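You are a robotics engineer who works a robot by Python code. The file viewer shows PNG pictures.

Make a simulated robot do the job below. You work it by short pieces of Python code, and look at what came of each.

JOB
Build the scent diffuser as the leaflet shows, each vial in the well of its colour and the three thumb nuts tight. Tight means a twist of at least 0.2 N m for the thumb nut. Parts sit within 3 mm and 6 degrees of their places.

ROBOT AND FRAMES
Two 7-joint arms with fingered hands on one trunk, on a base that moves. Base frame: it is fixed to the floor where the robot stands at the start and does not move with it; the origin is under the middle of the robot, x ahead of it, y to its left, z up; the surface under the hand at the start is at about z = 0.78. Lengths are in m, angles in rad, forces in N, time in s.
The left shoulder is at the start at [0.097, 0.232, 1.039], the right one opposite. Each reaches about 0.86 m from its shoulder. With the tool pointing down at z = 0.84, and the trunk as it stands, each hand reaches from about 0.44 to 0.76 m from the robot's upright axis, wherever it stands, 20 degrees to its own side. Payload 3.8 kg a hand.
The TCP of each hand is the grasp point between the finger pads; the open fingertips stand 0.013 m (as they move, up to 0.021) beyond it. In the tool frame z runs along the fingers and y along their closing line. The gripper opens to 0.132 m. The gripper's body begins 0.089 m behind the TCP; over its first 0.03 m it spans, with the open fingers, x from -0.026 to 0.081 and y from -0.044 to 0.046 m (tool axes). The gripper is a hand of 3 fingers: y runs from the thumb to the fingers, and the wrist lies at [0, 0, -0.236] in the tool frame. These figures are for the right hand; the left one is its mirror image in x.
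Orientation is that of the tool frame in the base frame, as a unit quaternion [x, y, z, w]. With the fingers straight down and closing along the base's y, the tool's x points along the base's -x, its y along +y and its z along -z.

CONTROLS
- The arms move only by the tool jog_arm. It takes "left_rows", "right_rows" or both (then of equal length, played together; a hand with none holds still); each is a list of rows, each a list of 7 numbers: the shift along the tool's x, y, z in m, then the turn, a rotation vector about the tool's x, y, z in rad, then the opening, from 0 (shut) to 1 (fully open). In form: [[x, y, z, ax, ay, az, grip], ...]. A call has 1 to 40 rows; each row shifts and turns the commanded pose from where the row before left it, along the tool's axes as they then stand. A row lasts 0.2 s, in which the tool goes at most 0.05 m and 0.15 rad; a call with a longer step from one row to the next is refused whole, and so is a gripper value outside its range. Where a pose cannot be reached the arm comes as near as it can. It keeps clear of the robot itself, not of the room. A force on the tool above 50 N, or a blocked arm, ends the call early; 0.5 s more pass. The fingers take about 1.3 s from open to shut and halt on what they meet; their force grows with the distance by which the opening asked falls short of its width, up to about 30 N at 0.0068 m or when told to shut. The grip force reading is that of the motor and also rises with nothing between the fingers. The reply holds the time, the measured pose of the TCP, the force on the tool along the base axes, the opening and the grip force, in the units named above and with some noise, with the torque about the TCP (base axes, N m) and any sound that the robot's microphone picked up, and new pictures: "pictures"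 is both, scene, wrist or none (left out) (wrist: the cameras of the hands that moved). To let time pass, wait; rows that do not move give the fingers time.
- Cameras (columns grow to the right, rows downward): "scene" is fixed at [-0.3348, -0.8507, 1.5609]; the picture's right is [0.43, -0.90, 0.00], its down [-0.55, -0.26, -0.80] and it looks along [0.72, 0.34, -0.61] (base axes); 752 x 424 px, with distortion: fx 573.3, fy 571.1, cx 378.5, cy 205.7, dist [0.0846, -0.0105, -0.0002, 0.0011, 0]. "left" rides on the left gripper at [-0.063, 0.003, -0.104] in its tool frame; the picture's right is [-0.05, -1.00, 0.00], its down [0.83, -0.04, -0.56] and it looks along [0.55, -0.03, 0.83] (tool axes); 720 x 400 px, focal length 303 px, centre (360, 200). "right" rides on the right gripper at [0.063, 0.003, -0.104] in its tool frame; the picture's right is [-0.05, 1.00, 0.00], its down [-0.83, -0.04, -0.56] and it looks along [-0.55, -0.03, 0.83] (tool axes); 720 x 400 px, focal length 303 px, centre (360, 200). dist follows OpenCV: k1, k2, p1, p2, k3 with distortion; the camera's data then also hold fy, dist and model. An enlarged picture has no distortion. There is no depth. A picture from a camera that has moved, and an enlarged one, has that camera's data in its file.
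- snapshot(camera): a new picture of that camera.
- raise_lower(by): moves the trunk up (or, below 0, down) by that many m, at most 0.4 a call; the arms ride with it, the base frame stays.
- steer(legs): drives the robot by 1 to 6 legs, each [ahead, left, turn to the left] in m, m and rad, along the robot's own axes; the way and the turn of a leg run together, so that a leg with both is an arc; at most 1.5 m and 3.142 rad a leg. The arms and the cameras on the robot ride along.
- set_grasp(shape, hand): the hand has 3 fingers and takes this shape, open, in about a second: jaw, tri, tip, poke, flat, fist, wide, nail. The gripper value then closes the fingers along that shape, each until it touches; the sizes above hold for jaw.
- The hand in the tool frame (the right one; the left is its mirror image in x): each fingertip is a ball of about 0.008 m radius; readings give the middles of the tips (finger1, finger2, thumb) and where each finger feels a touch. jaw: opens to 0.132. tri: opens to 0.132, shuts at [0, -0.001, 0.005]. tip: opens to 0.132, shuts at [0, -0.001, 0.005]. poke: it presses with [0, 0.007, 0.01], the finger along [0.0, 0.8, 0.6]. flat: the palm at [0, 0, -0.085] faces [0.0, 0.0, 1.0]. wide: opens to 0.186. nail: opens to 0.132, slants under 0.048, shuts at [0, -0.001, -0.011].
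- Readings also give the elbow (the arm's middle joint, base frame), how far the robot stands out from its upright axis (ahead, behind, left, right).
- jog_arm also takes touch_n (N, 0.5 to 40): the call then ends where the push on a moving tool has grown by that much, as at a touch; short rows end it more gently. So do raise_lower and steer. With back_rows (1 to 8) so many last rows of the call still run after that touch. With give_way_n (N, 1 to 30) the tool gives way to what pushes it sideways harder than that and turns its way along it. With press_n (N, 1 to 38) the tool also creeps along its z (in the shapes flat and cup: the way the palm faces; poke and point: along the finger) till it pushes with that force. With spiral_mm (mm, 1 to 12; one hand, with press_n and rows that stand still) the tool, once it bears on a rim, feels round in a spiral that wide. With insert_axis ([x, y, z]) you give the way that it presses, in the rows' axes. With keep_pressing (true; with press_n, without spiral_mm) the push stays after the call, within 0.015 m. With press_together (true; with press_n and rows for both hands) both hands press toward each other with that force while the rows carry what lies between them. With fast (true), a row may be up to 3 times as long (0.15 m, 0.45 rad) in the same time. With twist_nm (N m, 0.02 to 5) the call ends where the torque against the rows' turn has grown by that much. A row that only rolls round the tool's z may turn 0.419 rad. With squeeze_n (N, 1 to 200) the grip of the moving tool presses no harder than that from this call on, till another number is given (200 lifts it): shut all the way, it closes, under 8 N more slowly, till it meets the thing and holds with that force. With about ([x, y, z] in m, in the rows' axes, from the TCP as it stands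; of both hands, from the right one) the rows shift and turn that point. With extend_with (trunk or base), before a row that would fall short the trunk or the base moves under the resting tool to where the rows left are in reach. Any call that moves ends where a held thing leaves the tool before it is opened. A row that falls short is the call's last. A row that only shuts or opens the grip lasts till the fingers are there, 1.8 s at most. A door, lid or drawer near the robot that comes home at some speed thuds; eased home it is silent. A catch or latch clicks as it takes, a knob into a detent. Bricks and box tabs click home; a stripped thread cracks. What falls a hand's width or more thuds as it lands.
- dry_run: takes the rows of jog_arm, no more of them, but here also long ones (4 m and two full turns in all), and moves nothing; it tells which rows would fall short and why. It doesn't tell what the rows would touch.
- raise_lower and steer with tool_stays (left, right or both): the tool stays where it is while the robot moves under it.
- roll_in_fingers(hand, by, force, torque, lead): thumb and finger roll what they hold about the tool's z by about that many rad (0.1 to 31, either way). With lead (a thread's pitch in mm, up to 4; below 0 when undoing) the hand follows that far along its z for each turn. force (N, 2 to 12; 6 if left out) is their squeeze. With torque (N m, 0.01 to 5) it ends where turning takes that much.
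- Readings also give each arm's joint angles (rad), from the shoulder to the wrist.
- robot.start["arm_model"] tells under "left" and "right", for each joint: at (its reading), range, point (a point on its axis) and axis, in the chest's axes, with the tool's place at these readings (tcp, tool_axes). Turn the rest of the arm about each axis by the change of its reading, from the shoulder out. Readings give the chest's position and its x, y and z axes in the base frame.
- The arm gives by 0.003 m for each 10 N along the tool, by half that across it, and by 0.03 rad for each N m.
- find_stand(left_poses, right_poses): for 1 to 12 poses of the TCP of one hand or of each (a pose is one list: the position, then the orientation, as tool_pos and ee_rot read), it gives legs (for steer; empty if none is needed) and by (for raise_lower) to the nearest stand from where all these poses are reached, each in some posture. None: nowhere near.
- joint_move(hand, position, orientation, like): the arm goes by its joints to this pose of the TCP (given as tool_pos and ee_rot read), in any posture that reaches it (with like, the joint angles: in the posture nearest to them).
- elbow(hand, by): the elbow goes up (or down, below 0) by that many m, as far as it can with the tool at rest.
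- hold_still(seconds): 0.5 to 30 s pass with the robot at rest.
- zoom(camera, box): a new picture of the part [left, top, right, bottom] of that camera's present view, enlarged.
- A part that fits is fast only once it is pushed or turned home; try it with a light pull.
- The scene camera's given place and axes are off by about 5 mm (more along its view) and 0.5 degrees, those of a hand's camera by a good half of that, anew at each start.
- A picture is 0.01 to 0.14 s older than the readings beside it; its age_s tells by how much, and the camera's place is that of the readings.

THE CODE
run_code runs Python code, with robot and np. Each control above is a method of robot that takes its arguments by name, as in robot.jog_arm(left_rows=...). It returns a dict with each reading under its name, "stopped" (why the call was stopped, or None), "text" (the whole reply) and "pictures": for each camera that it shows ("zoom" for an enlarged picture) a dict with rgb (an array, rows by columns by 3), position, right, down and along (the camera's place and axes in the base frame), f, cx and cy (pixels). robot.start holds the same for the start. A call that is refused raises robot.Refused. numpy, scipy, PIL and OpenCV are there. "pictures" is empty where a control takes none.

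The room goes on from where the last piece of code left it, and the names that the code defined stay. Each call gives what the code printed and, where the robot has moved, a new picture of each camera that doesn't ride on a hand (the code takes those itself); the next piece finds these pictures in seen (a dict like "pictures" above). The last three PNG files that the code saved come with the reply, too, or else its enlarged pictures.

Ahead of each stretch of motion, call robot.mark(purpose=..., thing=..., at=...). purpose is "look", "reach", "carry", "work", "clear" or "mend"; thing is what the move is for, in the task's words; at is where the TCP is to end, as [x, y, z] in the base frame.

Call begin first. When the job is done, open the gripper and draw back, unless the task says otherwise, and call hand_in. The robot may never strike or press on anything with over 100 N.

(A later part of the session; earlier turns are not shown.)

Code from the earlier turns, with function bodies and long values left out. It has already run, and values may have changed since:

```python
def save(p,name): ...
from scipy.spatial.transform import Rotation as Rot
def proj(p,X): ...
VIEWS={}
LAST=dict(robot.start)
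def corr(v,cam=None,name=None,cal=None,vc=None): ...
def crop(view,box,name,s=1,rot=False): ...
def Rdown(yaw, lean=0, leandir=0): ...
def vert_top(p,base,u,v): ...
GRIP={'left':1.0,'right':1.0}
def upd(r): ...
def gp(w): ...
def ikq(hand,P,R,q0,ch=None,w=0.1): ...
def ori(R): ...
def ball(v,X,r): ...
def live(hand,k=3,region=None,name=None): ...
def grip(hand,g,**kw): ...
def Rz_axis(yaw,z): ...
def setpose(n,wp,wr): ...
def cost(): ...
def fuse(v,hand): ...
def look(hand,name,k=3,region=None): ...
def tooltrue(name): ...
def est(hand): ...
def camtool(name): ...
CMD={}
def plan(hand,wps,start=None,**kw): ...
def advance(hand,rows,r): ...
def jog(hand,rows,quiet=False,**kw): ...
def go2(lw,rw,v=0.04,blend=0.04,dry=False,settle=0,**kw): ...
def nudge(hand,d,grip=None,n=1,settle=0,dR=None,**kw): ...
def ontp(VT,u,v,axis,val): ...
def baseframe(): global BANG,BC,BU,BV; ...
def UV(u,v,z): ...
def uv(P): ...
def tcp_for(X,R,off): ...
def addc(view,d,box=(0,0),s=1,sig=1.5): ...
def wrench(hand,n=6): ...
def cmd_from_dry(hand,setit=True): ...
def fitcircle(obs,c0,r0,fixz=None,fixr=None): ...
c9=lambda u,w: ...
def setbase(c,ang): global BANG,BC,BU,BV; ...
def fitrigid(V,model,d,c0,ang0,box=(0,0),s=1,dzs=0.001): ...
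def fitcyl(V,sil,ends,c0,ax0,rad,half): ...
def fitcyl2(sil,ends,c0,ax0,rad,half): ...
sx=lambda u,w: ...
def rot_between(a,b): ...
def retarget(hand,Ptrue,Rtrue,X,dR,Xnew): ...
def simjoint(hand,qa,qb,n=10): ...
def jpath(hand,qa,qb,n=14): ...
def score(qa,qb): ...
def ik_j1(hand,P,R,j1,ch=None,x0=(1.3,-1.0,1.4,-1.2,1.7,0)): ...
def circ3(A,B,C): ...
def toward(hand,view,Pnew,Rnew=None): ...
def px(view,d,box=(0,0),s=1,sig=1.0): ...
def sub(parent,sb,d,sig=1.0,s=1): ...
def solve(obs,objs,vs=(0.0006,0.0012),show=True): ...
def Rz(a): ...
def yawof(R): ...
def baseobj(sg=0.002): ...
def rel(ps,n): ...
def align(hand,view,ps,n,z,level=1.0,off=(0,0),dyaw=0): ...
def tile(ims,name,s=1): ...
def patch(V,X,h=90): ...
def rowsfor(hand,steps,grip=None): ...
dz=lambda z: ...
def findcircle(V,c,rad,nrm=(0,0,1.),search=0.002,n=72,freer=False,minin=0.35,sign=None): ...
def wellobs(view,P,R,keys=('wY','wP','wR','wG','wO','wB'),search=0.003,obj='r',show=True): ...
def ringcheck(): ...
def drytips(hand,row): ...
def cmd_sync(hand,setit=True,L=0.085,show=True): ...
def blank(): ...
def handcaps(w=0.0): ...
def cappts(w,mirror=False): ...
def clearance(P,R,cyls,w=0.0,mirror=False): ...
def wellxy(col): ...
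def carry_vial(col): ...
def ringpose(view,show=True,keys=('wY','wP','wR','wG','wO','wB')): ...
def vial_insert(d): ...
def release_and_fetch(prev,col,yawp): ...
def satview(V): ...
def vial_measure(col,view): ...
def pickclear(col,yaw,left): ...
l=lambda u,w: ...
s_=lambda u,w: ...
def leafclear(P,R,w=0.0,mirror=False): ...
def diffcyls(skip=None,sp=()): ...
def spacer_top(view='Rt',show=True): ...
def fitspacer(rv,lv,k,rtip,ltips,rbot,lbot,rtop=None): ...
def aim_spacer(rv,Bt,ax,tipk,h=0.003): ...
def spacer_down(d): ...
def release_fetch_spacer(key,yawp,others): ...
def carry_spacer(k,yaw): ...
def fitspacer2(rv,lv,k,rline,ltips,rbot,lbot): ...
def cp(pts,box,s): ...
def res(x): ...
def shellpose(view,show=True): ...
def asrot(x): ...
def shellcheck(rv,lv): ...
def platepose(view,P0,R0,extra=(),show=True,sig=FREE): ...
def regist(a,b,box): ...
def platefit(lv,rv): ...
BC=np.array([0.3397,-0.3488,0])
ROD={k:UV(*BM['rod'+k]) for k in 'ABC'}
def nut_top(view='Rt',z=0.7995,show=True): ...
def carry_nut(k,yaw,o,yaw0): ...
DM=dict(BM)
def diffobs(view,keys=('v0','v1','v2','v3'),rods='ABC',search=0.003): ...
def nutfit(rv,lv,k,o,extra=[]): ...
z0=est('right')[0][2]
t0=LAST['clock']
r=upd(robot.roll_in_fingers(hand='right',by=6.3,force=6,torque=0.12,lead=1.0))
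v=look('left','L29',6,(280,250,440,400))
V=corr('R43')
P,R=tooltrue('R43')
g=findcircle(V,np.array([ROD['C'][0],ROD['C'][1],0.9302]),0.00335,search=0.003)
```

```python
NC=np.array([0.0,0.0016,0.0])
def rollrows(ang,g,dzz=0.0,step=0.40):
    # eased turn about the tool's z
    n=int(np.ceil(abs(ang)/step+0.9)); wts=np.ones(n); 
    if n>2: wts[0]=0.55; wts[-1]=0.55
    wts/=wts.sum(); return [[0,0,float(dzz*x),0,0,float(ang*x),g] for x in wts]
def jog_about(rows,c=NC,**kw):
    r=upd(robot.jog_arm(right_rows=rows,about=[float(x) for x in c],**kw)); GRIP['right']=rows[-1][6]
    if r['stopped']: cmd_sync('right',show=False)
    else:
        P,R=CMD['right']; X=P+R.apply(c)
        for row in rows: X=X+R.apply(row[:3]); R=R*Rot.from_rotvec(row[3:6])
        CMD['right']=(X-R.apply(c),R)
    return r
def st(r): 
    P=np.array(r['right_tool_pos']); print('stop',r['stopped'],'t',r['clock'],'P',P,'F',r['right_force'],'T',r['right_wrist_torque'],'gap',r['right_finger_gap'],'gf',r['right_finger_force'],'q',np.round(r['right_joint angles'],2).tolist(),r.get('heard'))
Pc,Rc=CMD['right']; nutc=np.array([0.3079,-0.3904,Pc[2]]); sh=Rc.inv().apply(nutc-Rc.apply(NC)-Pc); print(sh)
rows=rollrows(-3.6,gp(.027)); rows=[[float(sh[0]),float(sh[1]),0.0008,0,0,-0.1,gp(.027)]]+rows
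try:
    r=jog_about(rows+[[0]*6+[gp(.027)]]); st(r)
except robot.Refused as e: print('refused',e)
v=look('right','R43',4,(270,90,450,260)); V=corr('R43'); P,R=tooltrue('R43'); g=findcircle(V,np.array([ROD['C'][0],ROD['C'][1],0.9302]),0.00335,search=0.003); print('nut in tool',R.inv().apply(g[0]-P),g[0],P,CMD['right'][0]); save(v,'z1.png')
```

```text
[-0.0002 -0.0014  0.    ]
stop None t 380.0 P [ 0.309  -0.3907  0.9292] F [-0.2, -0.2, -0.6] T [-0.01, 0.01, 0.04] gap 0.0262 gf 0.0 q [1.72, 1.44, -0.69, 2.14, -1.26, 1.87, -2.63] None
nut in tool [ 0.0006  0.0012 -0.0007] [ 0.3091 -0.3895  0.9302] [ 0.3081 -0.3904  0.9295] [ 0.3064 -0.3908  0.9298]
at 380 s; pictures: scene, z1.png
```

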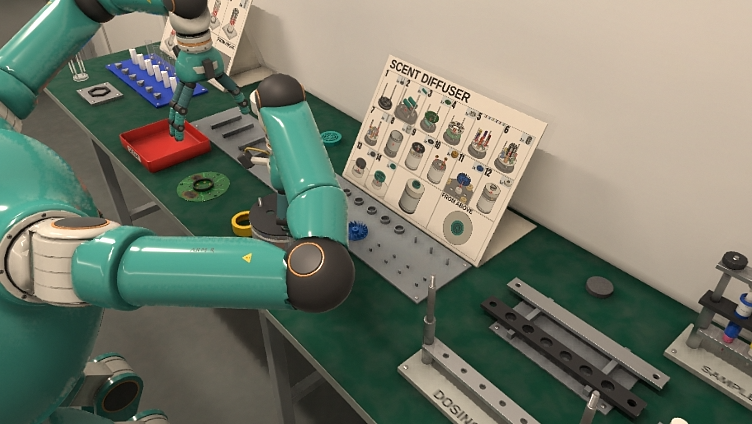

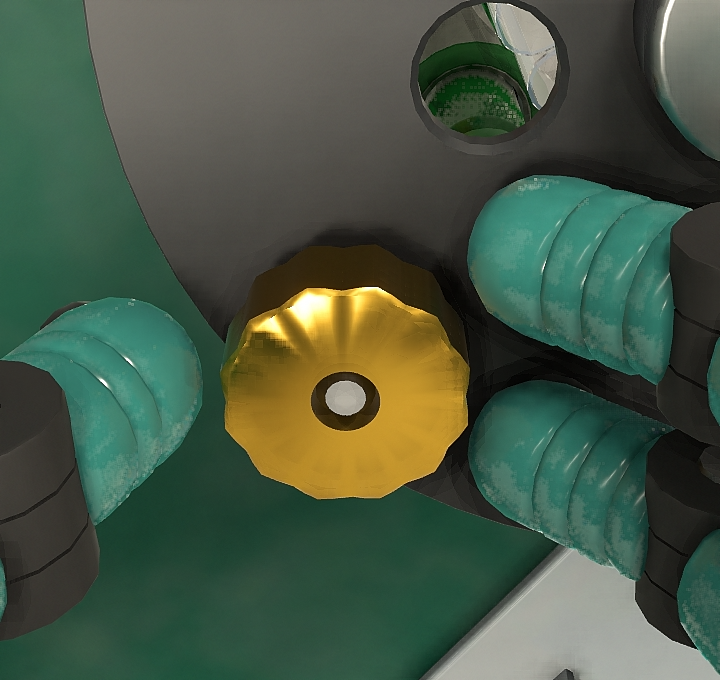

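```python
def nutz(k,view='L29'):
    look('left',view,6,(280,250,440,400)); V=corr(view)
    # nut bore against the plate, along the rod
    o=diffobs_q(view); ps=solve(o,{'b':(DM,)+baseobj(0.002)[1:]},show=False); V=corr(view); tip=ps['b'][0]+ps['b'][1].apply(DM['rod'+k]); best=None
    for z in np.arange(0.925,0.9345,0.001):
        g=findcircle(V,np.array([tip[0],tip[1],z]),0.00335,search=0.001,minin=0.4)
        if g is not None and (best is None or g[2]-200*np.linalg.norm(g[0][:2]-tip[:2])>best[0]): best=(g[2]-200*np.linalg.norm(g[0][:2]-tip[:2]),g)
    u,w=proj(V,best[1][0])[0]; z=vert_top(V,tip,u,w)[2]
    print('base',ps['b'][0][:2],round(yawof(ps['b'][1]),2),'nut top z %.4f'%z,round(best[1][2],2)); return z,ps
def diffobs_q(view):
    import io,contextlib
    with contextlib.redirect_stdout(io.StringIO()): return diffobs(view,rods=FREERODS)
FREERODS='AB'
nutz('C')
r=jog_about([[0]*6+[gp(.009)]],squeeze_n=6); st(r); print(r.get('right_touch'))
r=jog_about(rollrows(5.2,gp(.009),0.00083),twist_nm=0.1); st(r); print(r.get('right_touch'))
nutz('C'); save(VIEWS['L29'],'z1.png')
```

```text
base [ 0.3379 -0.3491] -17.99 nut top z 0.9300 0.92
stop None t 381.0 P [ 0.3087 -0.391   0.9294] F [0.1, -0.6, -0.2] T [0.02, -0.06, -0.01] gap 0.0181 gf 3.9 q [1.72, 1.44, -0.69, 2.14, -1.26, 1.87, -2.63] None
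[[0.008, 0.0095, 0.0051], [-0.0062, 0.0122, 0.0045], [-0.0007, -0.0105, 0.0031]]
stop None t 384.2 P [ 0.3088 -0.3918  0.9288] F [0.2, -0.7, 3.1] T [0.0, 0.0, 0.02] gap 0.0171 gf 4.0 q [2.04, 1.56, -1.12, 2.16, -1.22, 1.68, 2.5] None
[[0.0071, 0.0117, 0.0054], [-0.0068, 0.0102, 0.0045], [-0.0004, -0.0103, 0.0034]]
base [ 0.3394 -0.3487] -17.96 nut top z 0.9309 0.64
at 384 s; pictures: scene, z1.png
```

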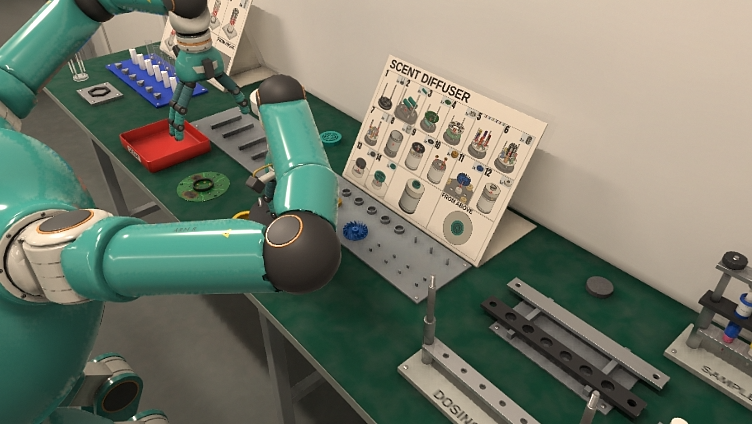

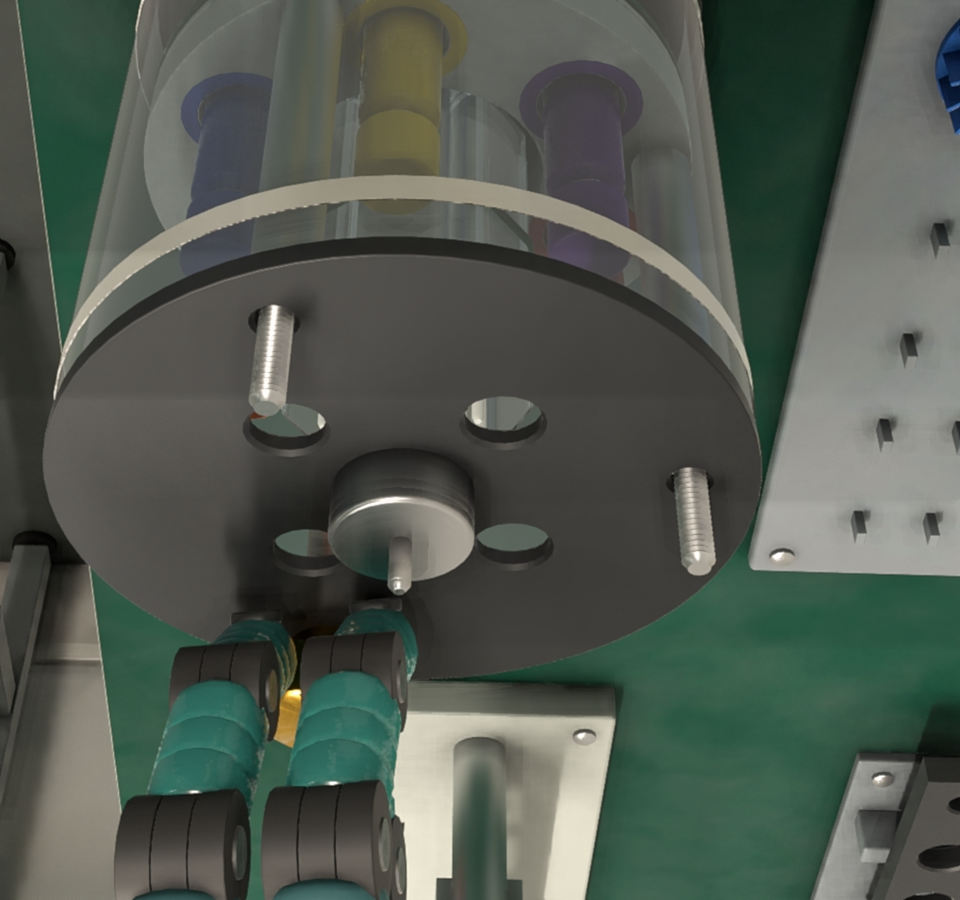

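```python
def nut_gap(view='R44'):
    """height of the nut's top over the rod's tip, from the right camera"""
    look('right',view,6,(325,160,395,220)); V=corr(view); P,R=tooltrue(view)
    g=findcircle(V,P+R.apply([0,0.0016,0]),0.00335,search=0.003,minin=0.3); 
    t=findcircle(V,g[0],0.00195,search=0.002,minin=0.4)
    if t is None: return None
    dx=R.inv().apply(t[0]-g[0])[0]; return dx/0.6, g[2], t[2], R.inv().apply(g[0]-P)
def stroke(ang=5.2,feed=0.0003,tw=0.1,back=None):
    back=ang if back is None else back
    r=jog_about([[0]*6+[gp(.026)]]+rollrows(-back,gp(.026))+[[0]*6+[gp(.009)]],squeeze_n=6)
    if r['stopped']: st(r); return r
    r=jog_about(rollrows(ang,gp(.009),feed),twist_nm=tw); st(r); return r
print(nut_gap())
for i in range(3):
    r=stroke(); print(nut_gap())
    if r['stopped']: break
v=look('left','L29',6,(280,250,440,400)); save(v,'z1.png'); crop('R44',(0,0,420,360),'z2.png',2)
```

```text
(np.float64(-0.000132495010375785), np.float64(1.0), np.float64(1.0), array([0.0007, 0.0019, 0.    ]))
stop None t 392.3 P [ 0.3108 -0.3937  0.9293] F [2.3, -1.7, -0.3] T [-0.04, 0.0, 0.03] gap 0.0177 gf 5.4 q [2.09, 1.56, -1.15, 2.15, -1.2, 1.68, 2.5] None
(np.float64(-0.0014795646297950037), np.float64(0.3055555555555556), np.float64(1.0), array([ 0.0024,  0.0017, -0.    ]))
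stop None t 400.6 P [ 0.3073 -0.3928  0.9286] F [1.3, -0.4, 1.5] T [0.02, -0.02, 0.03] gap 0.0172 gf 6.7 q [2.08, 1.57, -1.13, 2.15, -1.2, 1.7, 2.5] None
(np.float64(-0.0017288694820180696), np.float64(0.8055555555555556), np.float64(1.0), array([0.0005, 0.0026, 0.    ]))
stop None t 408.6 P [ 0.3098 -0.3932  0.9288] F [2.7, -2.5, -0.3] T [0.01, -0.01, 0.03] gap 0.0174 gf 5.8 q [2.09, 1.56, -1.14, 2.15, -1.2, 1.69, 2.5] None
(np.float64(-0.0023978271753569936), np.float64(0.8611111111111112), np.float64(1.0), array([ 0.0011,  0.0017, -0.    ]))
at 409 s; pictures: scene, z1.png, z2.png
```

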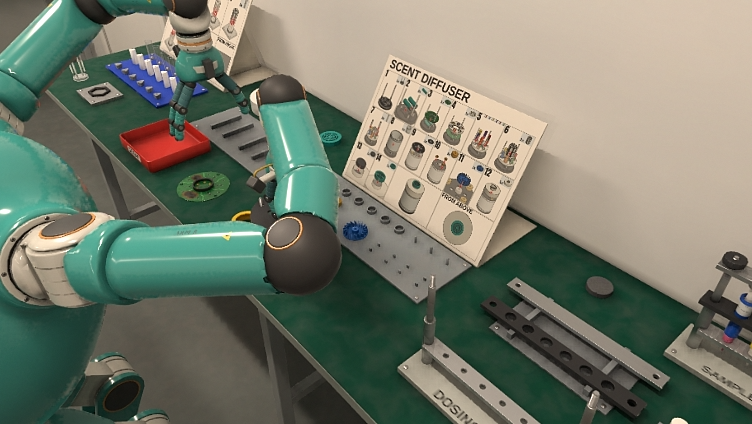

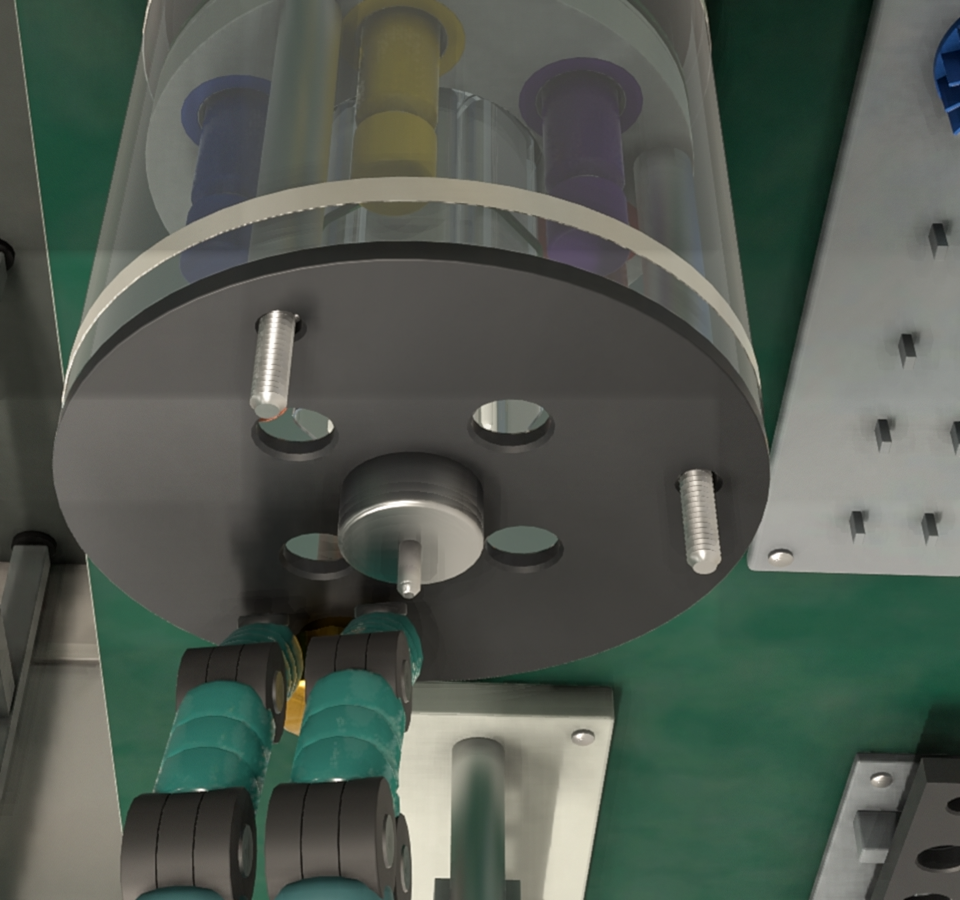

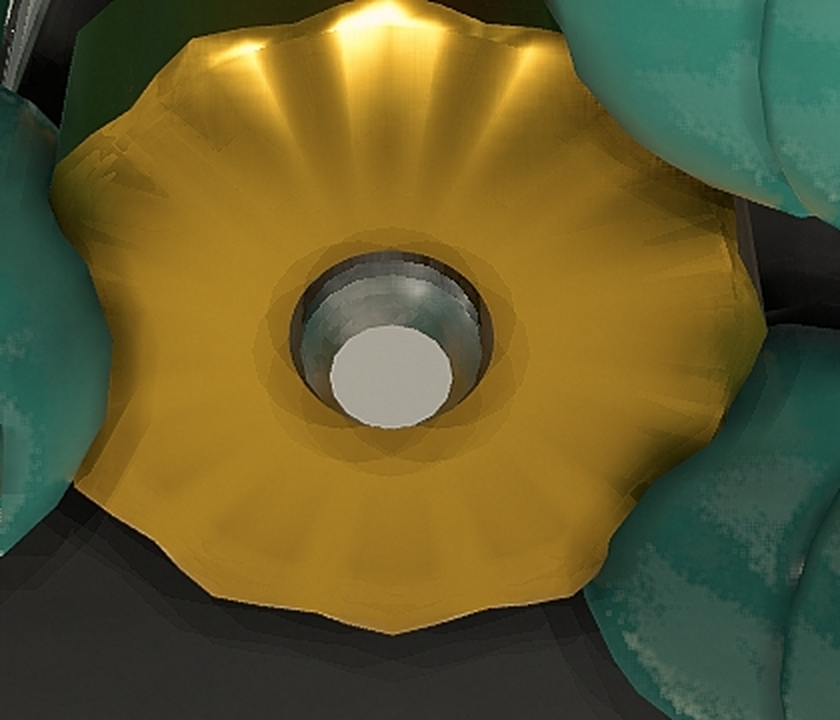

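```python
cmd_sync('right')
def nutxy(view='R44'):
    look('right',view,5,(300,130,420,240)); V=corr(view); P,R=tooltrue(view)
    g=findcircle(V,P+R.apply([0,0.0016,0.0015]),0.00335,search=0.003,minin=0.3); return R.inv().apply(g[0]-P),P,R,g[2]
r=jog_about([[0]*6+[gp(.026)]]+rollrows(-4.6,gp(.026))+[[0]*6+[gp(.026)]]); st(r)
o_,P,R,q_=nutxy(); print(o_,P,CMD['right'][0],q_)
z,ps=nutz('C'); save(VIEWS['L29'],'z1.png')
```

```text
cmd [ 0.3081 -0.392   0.9291] yaw 77.97 z [ 0.0023  0.0019 -1.    ] n 13 res 0.26 | was [ 0.3076 -0.392   0.9281] yaw 77.90 z [ 0.0019  0.0049 -1.    ]
stop None t 412.5 P [ 0.3064 -0.3897  0.9291] F [0.6, -0.2, -0.5] T [-0.01, -0.02, -0.02] gap 0.0277 gf 0.0 q [1.83, 1.49, -0.81, 2.15, -1.23, 1.81, -2.05] None
[-0.0002  0.0043  0.0015] [ 0.3066 -0.3898  0.9296] [ 0.307  -0.3899  0.9291] 0.5277777777777778
base [ 0.3405 -0.3499] -16.89 nut top z 0.9267 0.76
at 412 s; pictures: scene, z1.png
```

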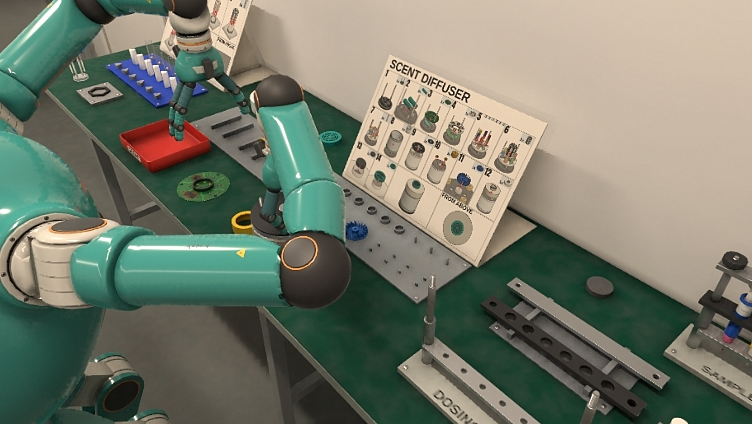

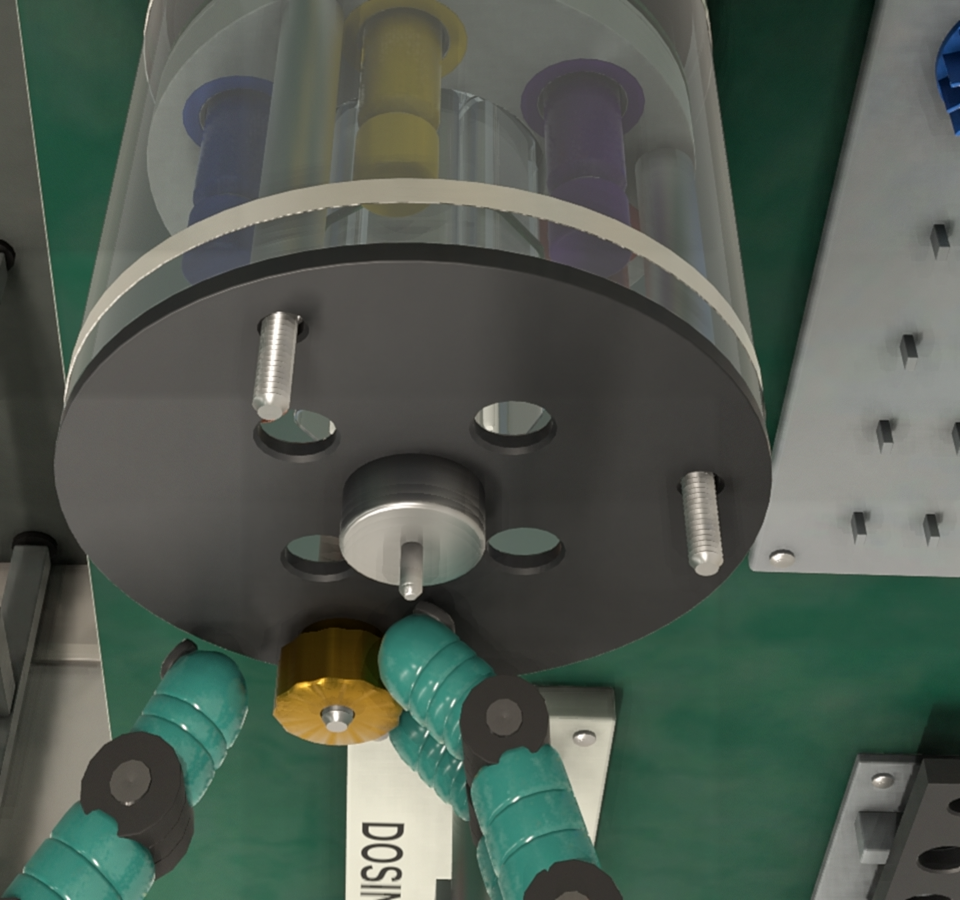

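```python
e=o_-NC
r=jog_about([[float(e[0]),float(e[1])*0.95,0.001,0,0,0,gp(.026)],[0]*6+[gp(.009)]],squeeze_n=6); st(r)
r=jog_about(rollrows(4.4,gp(.009),0.0002,step=0.2),twist_nm=0.1); st(r); print(r.get('right_touch'), ori(CMD['right'][1]))
print(nut_gap()); z,ps=nutz('C'); save(VIEWS['L29'],'z1.png')
```

```text
stop None t 413.9 P [ 0.3086 -0.3893  0.9281] F [0.6, 0.0, 0.6] T [-0.01, 0.0, 0.01] gap 0.0182 gf 4.4 q [1.83, 1.48, -0.82, 2.15, -1.24, 1.82, -2.05] None
stop None t 419.0 P [ 0.3094 -0.394   0.9276] F [-3.0, -1.5, 0.4] T [-0.05, 0.01, 0.1] gap 0.0094 gf 2.8 q [2.07, 1.55, -1.12, 2.14, -1.2, 1.7, 2.3] None
[[0.0087, 0.0102, 0.0054], [-0.0089, 0.0107, 0.0047], [0.0001, -0.0098, 0.0042]] yaw 89.43 z [ 0.0023  0.0019 -1.    ]
(np.float64(-0.002470885970507796), np.float64(0.9444444444444444), np.float64(1.0), array([0.0016, 0.0029, 0.    ]))
base [ 0.3406 -0.3497] -17.98 nut top z 0.9318 0.78
at 419 s; pictures: scene, z1.png
```

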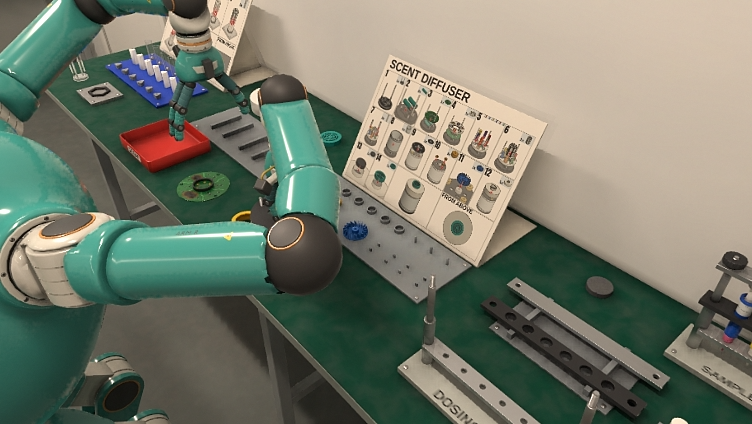

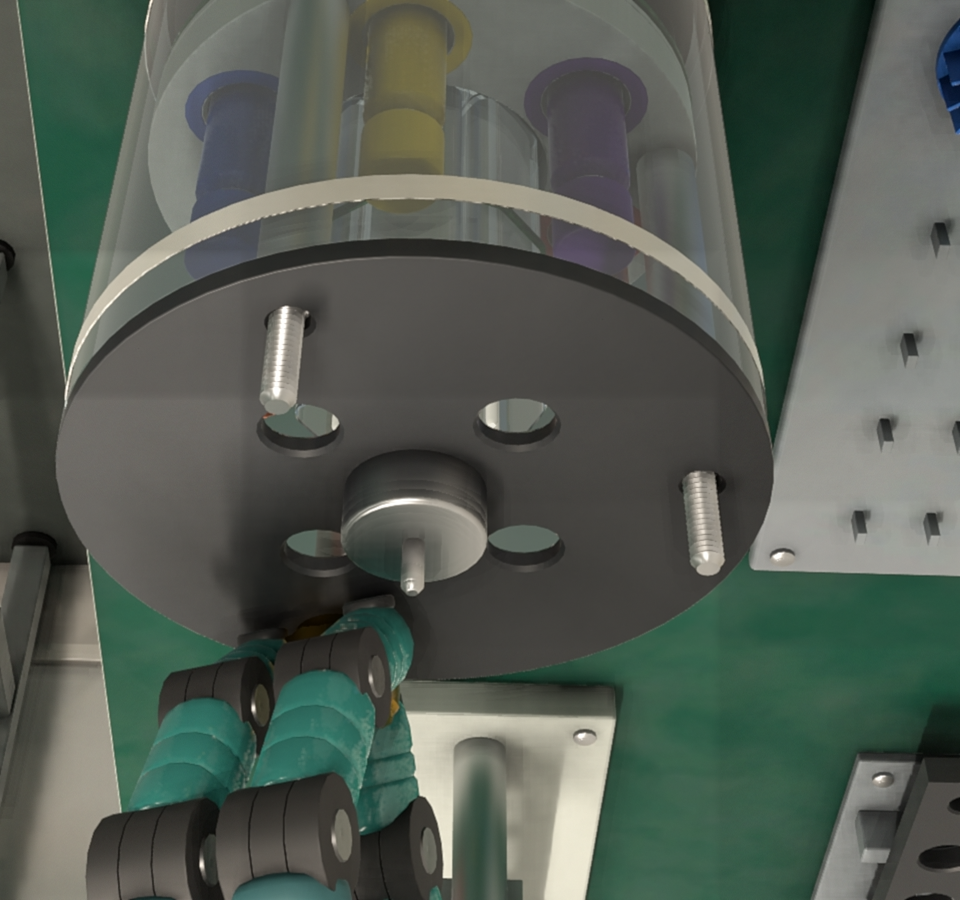

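```python
r=jog_about([[0]*6+[gp(.027)]]+rollrows(-1.5,gp(.027),-0.0005)+[[0]*6+[gp(.027)]]); st(r)
o_,P,R,q_=nutxy(); print(o_,P,CMD['right'][0],q_); save(VIEWS['R44'],'z2.png')
z,ps=nutz('C'); save(VIEWS['L29'],'z1.png')
```

```text
stop None t 421.5 P [ 0.313  -0.3926  0.9279] F [-0.4, 0.2, -0.3] T [0.01, -0.02, -0.03] gap 0.0274 gf 0.1 q [2.0, 1.53, -1.03, 2.14, -1.22, 1.72, 0.81] None
[-0.0003  0.004   0.0015] [ 0.313  -0.3921  0.9282] [ 0.3124 -0.3916  0.9284] 0.75
base [ 0.3405 -0.3495] -18.0 nut top z 0.9249 0.74
at 422 s; pictures: scene, z2.png, z1.png
```

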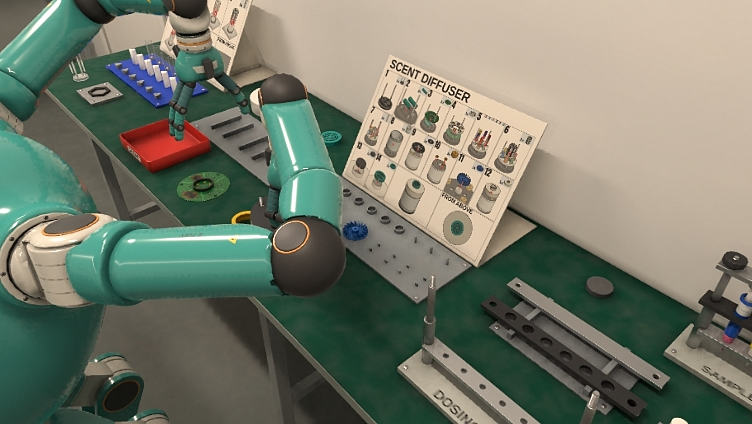

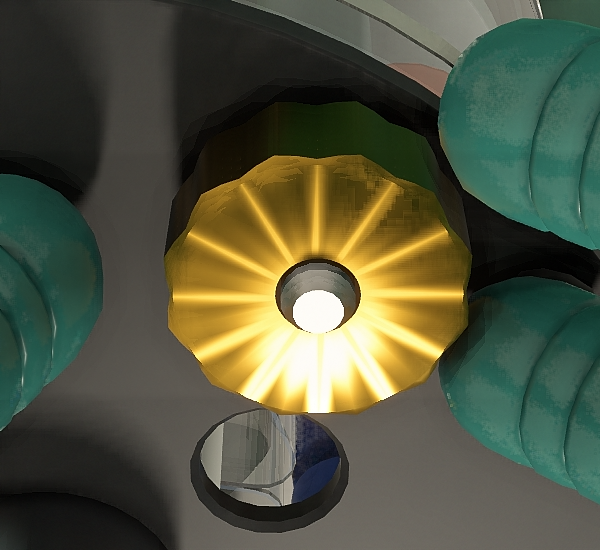

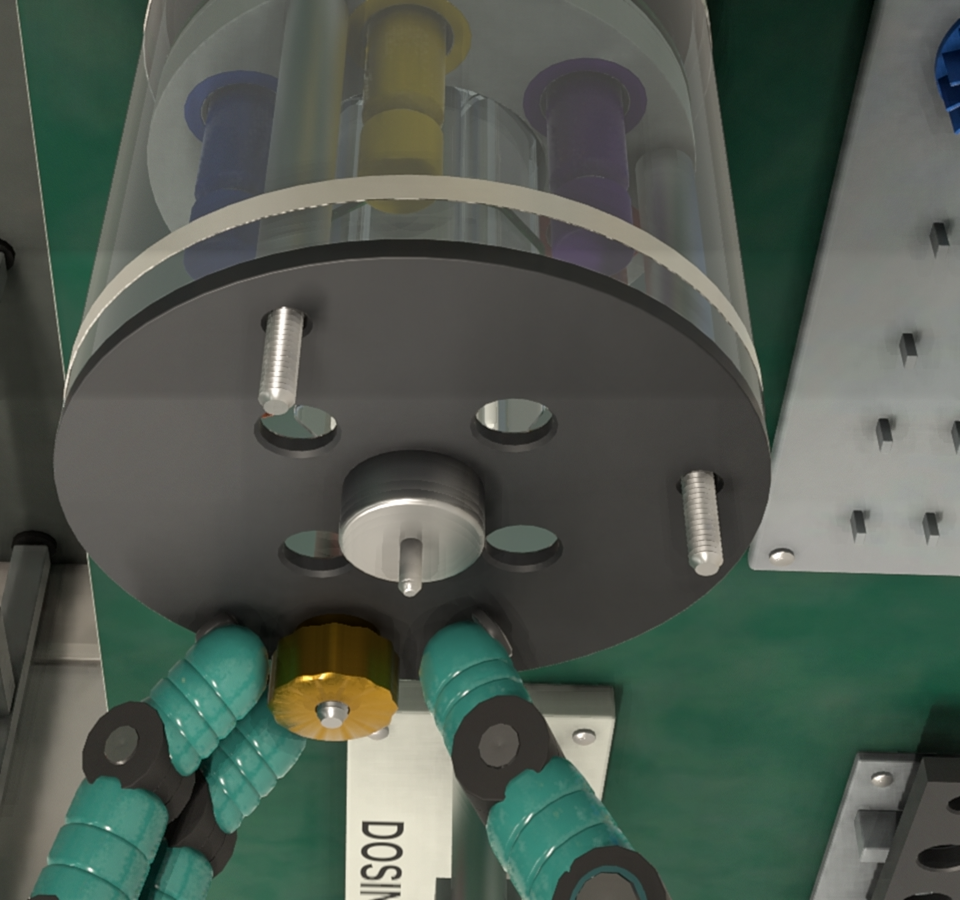

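```python
e=o_-NC
r=jog_about([[float(e[0]),float(e[1])*0.9,0,0,0,0,gp(.024)],[0]*6+[gp(.005)],[0]*6+[gp(.005)]],squeeze_n=25); st(r); print(r['right_fingertips'],r.get('right_touch'))
nutxy(); save(VIEWS['R44'],'z2.png')
```

```text
stop None t 423.1 P [ 0.3116 -0.3915  0.9273] F [1.7, -1.2, -0.3] T [0.0, 0.03, 0.06] gap 0.0203 gf 19.9 q [2.0, 1.53, -1.03, 2.14, -1.22, 1.72, 0.81] None
[[0.012, 0.0151, 0.004], [-0.0122, 0.016, 0.0045], [-0.0006, -0.0161, 0.0028]] [[0.0071, 0.0115, 0.0043], [-0.0092, 0.0103, 0.0035], [-0.001, -0.0098, 0.0029]]
at 423 s; pictures: scene, z2.png
```

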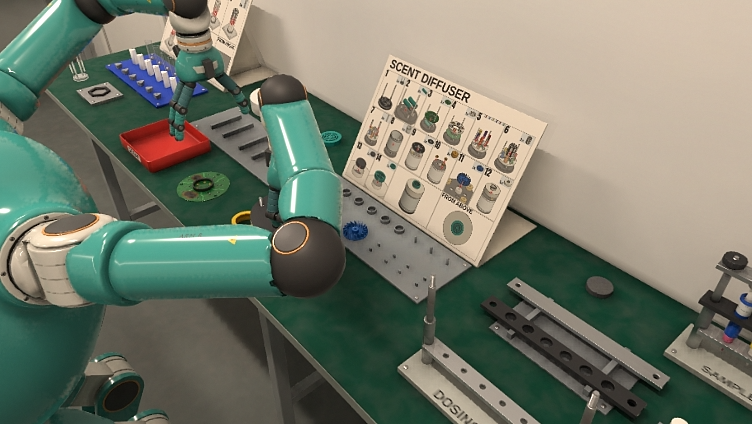

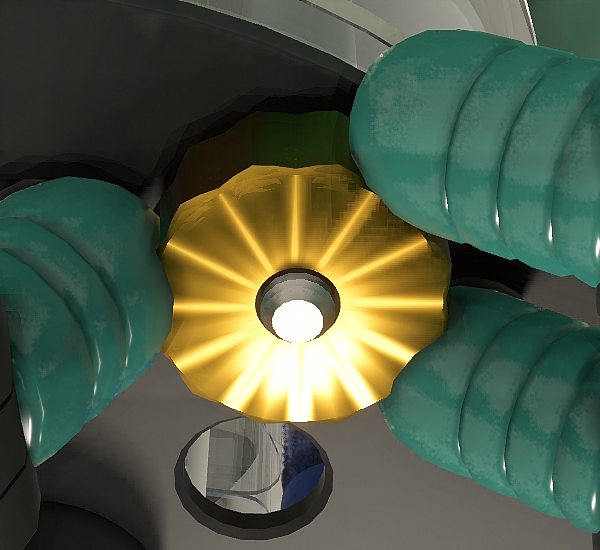

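```python
def jog_press(rows,c=NC,**kw):
    r=upd(robot.jog_arm(right_rows=rows,about=[float(x) for x in c],**kw)); GRIP['right']=rows[-1][6]; cmd_sync('right',show=False); return r
G=gp(.005)
r=jog_press([[0]*6+[G]]*2+[[0,0,0,0,0,0.03,G]]*10,press_n=8,twist_nm=0.28); st(r); print(r['text'][-250:]); print(r.get('right_touch'),ori(CMD['right'][1]))
print([upd(snap_r)['right_wrist_torque'] for snap_r in [robot.hold_still(seconds=0.5)]])
nutxy(); save(VIEWS['R44'],'z2.png'); z,ps=nutz('C'); save(VIEWS['L29'],'z1.png')
```

```text
stop None t 427.2 P [ 0.3102 -0.393   0.9324] F [-0.1, -2.5, 9.4] T [-0.1, -0.09, 0.19] gap 0.0074 gf 12.5 q [2.01, 1.54, -1.03, 2.14, -1.21, 1.73, 1.1] None
l left (down, up): [-0.33, 0.152]
robot x, y, heading: [0.019, -0.0019, -0.403]
stands out: [0.52, 0.282, 0.396, 0.562]
chest position: [0.0641, -0.0241, 1.029]
chest axes: [[0.7929, -0.3356, -0.5087], [0.3898, 0.9209, 0.0], [0.4685, -0.1982, 0.861]]
[[0.0076, 0.0018, 0.0034], [-0.0112, 0.0183, 0.0069], [0.0, -0.0028, 0.0054]] yaw 158.06 z [ 0.0029  0.0036 -1.    ]
[[-0.09, -0.06, 0.16]]
base [ 0.3389 -0.3465] -20.53 nut top z 0.9265 0.81
at 428 s; pictures: scene, z2.png, z1.png
```

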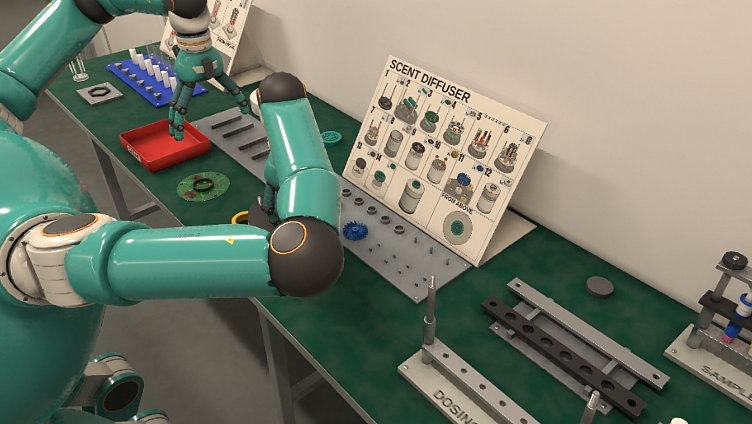

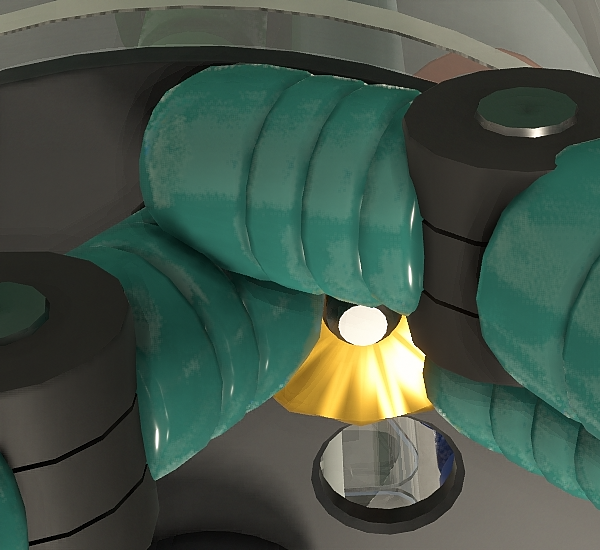

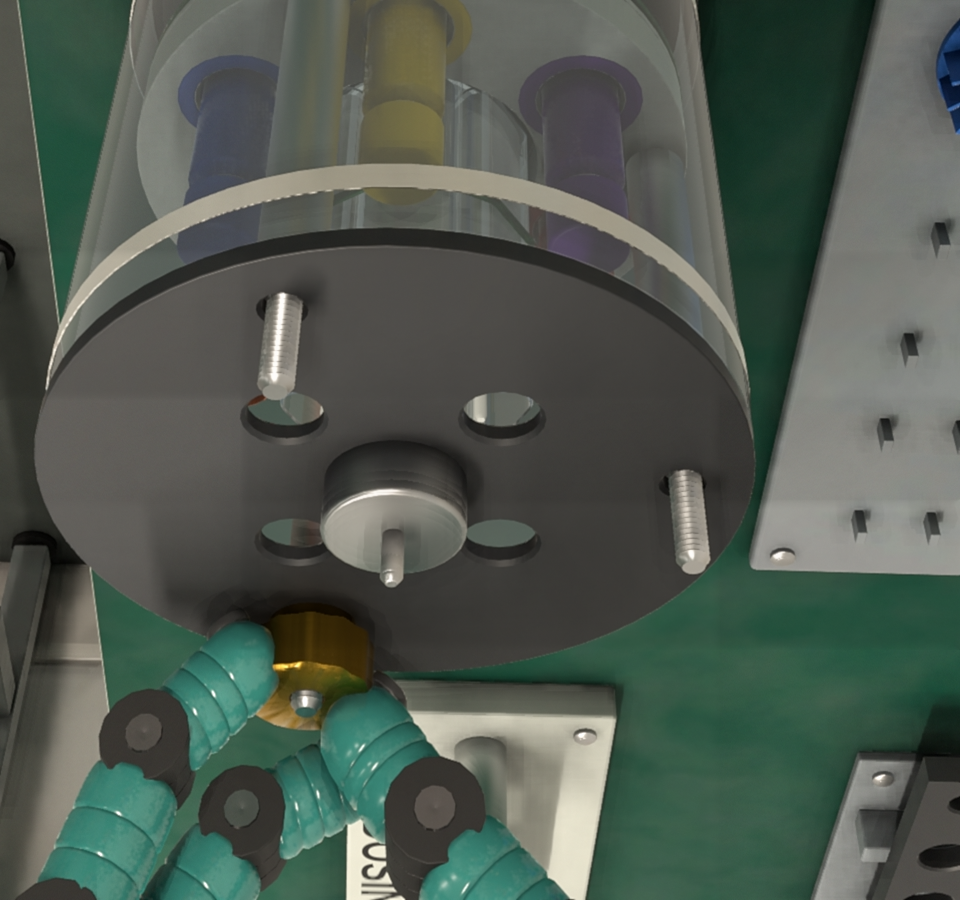

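```python
def Rside(phi,tilt):
    # wrist toward heading phi, tilt = angle of the tool's z below the horizontal; left camera up
    return Rdown(phi+90,90-tilt,phi)
print(Rside(120,10).apply(np.eye(3)).round(2))
ql=LAST['left_joint angles']
Bn=ps['b'][0]
for tilt in (8,20):
  for phi in (70,90,110,125,140,155):
    R_=Rside(phi,tilt); P_=np.array([Bn[0],Bn[1],0.825])
    out=ikq('left',P_,R_,ql)
    Pc,Rc=CMD['left']
    rows=plan('left',[(P_-R_.apply([0,0,0.12])+[0,0,0.05],R_,None),(P_,None,None)],v=0.05)
    t=robot.dry_run(left_rows=rows)['text'].split('\n')[0]
    print(tilt,phi,np.round(out[0],2),np.round(out[1],4) if np.ndim(out[1])==0 else '',len(rows),t[:230])
blank()
```

```text
[[ 0.09 -0.15  0.98]
 [-0.87 -0.5   0.  ]
 [ 0.49 -0.85 -0.17]]
8 70 [ 1.34  0.64 -1.05  1.89 -1.72  0.28  1.14] 0.0057 16 every row is in reach
8 90 [ 0.92  0.29 -0.74  2.07 -2.68  0.68  1.6 ] 0.0082 17 every row is in reach
8 110 [ 0.32 -0.4  -0.54  2.08 -2.86  0.77  0.85] 4.9325 18 left hand would fall short: row 8, 9, 10, 11, 12, 13 (row 8: joint 4 at its end (1 is at the shoulder); short by 0.01 m and 0.087 rad; another posture of the arm reaches the last pose; with extend_with the robot looks for a place 
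8 125 [ 1.88  0.34 -1.37  2.1  -2.86  1.57  3.  ] 26.2133 18 left hand would fall short: row 8, 9, 10, 11, 12, 13, 14 (row 8: joint 4 at its end (1 is at the shoulder); short by 0.016 m and 0.122 rad; another posture of the arm reaches the last pose; with extend_with the robot looks for a p
8 140 [ 1.9   0.16 -1.35  1.95 -2.86  1.86  3.  ] 29.5108 19 left hand would fall short: row 8, 9, 10, 11, 12, 13, 14, 15 (row 8: joint 4 at its end (1 is at the shoulder); short by 0.005 m and 0.035 rad; another posture of the arm reaches the last pose; with extend_with the robot looks for
8 155 [ 1.94  0.01 -1.35  1.73 -2.86  2.01  3.  ] 34.5973 21 left hand would fall short: row 10, 11, 12, 13, 14, 15, 16, 17 (row 10: joint 6, 7 at its end (1 is at the shoulder); short by 0.009 m and 0.052 rad; another posture of the arm reaches the last pose; with extend_with the robot loo
20 70 [ 1.43  0.63 -1.02  1.93 -1.97  0.55  1.47] 0.0062 15 every row is in reach
20 90 [ 1.19  0.43 -0.88  2.12 -2.72  0.9   1.98] 0.0079 15 every row is in reach
20 110 [ 1.88  0.5  -1.43  2.16 -2.86  1.26  3.  ] 10.8681 16 left hand would fall short: row 8, 9, 10, 11 (row 8: joint 4 at its end (1 is at the shoulder); short by 0.006 m and 0.052 rad; another posture of the arm reaches the last pose; with extend_with the robot looks for a place from wh
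20 125 [ 1.83  0.32 -1.34  2.09 -2.86  1.6   3.  ] 14.1235 17 left hand would fall short: row 9, 10, 11, 12 (row 9: joint 4, 6 at its end (1 is at the shoulder); short by 0.014 m and 0.105 rad; another posture of the arm reaches the last pose; with extend_with the robot looks for a place fro
20 140 [ 1.83  0.15 -1.29  1.95 -2.86  1.87  3.  ] 18.6997 19 left hand would fall short: row 10, 11, 12, 13, 14 (row 10: joint 6, 7 at its end (1 is at the shoulder); short by 0.004 m and 0.017 rad; another posture of the arm reaches the last pose; with extend_with the robot looks for a pla
20 155 [ 1.85  0.01 -1.25  1.75 -2.86  2.01  3.  ] 25.7162 20 left hand would fall short: row 10, 11, 12, 13, 14, 15 (row 10: joint 6, 7 at its end (1 is at the shoulder); short by 0.016 m and 0.105 rad; another posture of the arm reaches the last pose; with extend_with the robot looks for a
at 428 s; pictures: scene, z0.png
```

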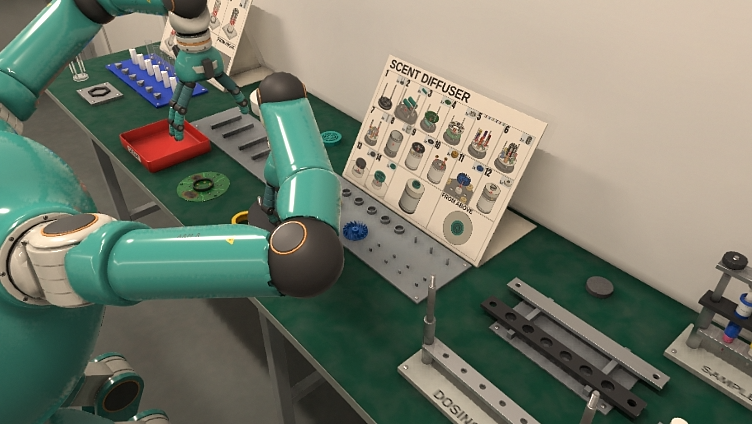

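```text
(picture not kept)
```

```python
print(CMD['right'][0]); R44_before=None
robot.mark(purpose='mend',thing='thumb nut',at=[0.306,-0.387,0.9275])
r=jog_about([[0,0,-0.002,0,0,0,gp(.010)],[0,0.001,-0.001,0,0,0,gp(.018)],[0,0.001,0,0,0,0,gp(.028)],[0]*6+[gp(.028)]],squeeze_n=200); st(r)
o_,P,R,q_=nutxy(); print(o_,P,CMD['right'][0],ori(R),q_); save(VIEWS['R44'],'z2.png')
z,ps=nutz('C'); save(VIEWS['L29'],'z1.png')
```

```text
[ 0.3109 -0.3927  0.9289]
stop None t 428.9 P [ 0.3093 -0.3932  0.9323] F [1.7, -5.3, 3.5] T [-0.03, -0.02, 0.13] gap 0.0309 gf 0.0 q [2.01, 1.54, -1.03, 2.14, -1.21, 1.73, 1.11] None
[-0.      0.0038  0.0015] [ 0.3097 -0.3927  0.9331] [ 0.309  -0.3919  0.9319] yaw 158.24 z [ 0.0039  0.0059 -1.    ] 0.5833333333333334
base [ 0.3372 -0.3535] -18.6 nut top z 0.9297 0.78
at 429 s; pictures: scene, z2.png, z1.png
```

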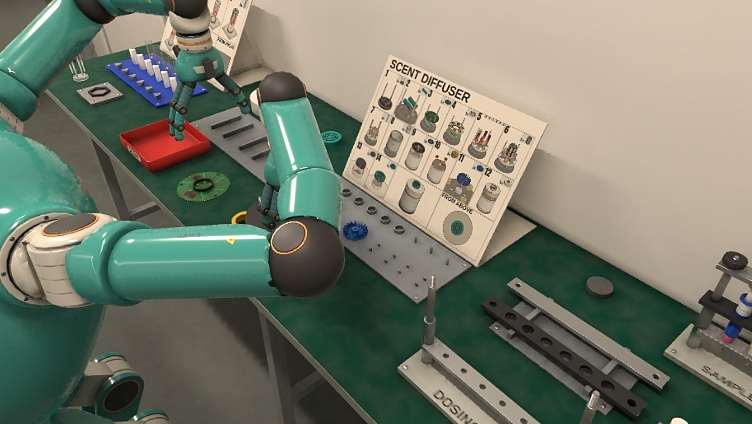

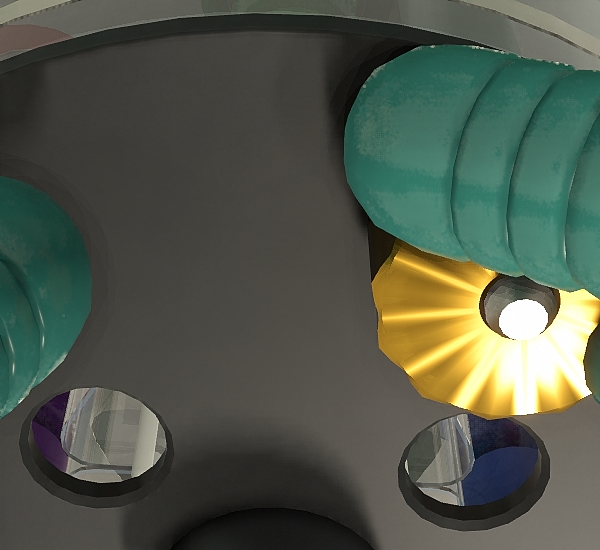

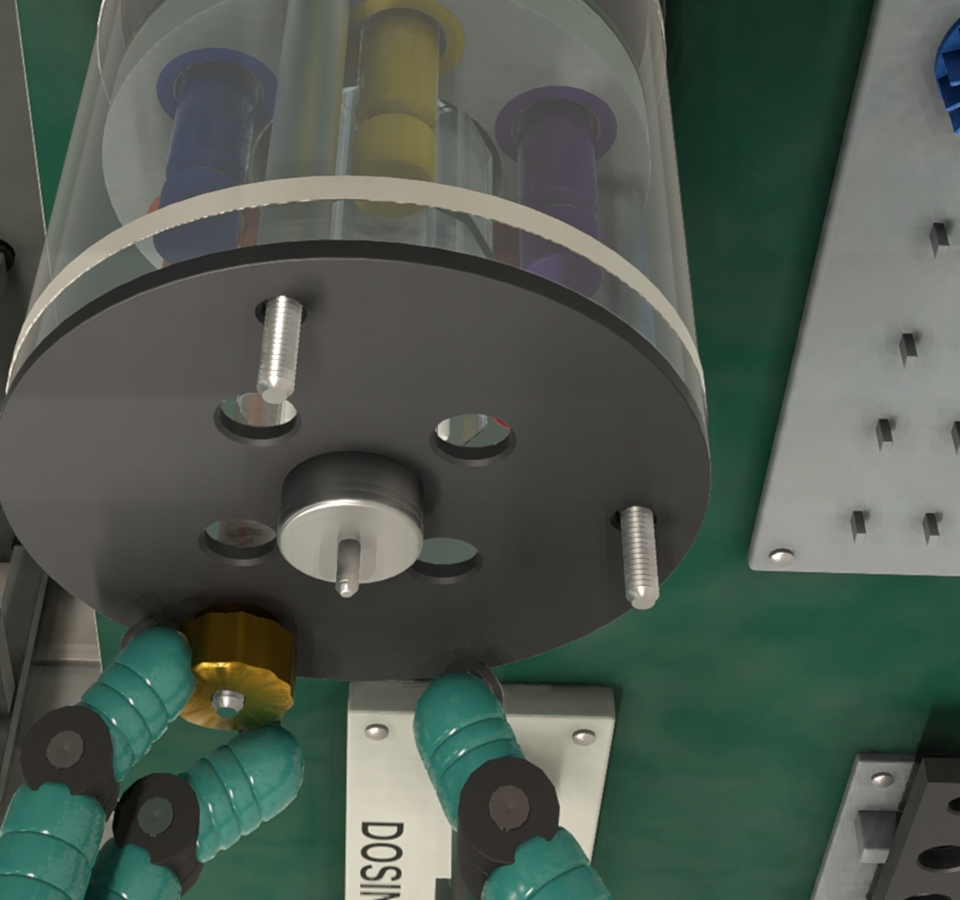

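```python
r=jog('right',[[0,0,-0.003,0,0,0,gp(.028)]]*4+[[0]*6+[gp(.028)]]*2); print(r['right_fingertips'],r.get('right_touch'))
v=look('left','L30',5,(250,170,450,400)); save(v,'z1.png')
v=look('right','R45',3,(200,40,560,360)); save(v,'z2.png')
```

```text
stopped: None | t 430.7
 right P [ 0.3086 -0.3921  0.9438] yaw 158.2 zaxis [ 0.004  0.008 -1.   ] F [0.0, -0.4, 0.0] T [0.01, 0.0, -0.02] gap 0.0285 gf 0.0 q [2.03, 1.54, -1.02, 2.13, -1.18, 1.75, 1.11]
 note: right joints allow a turn about the tool's z of: [1.92, -4.189]
[[0.0121, 0.0222, 0.0045], [-0.0116, 0.0201, 0.0051], [-0.0003, -0.0227, 0.0042]] None
at 431 s; pictures: scene, z1.png, z2.png
```

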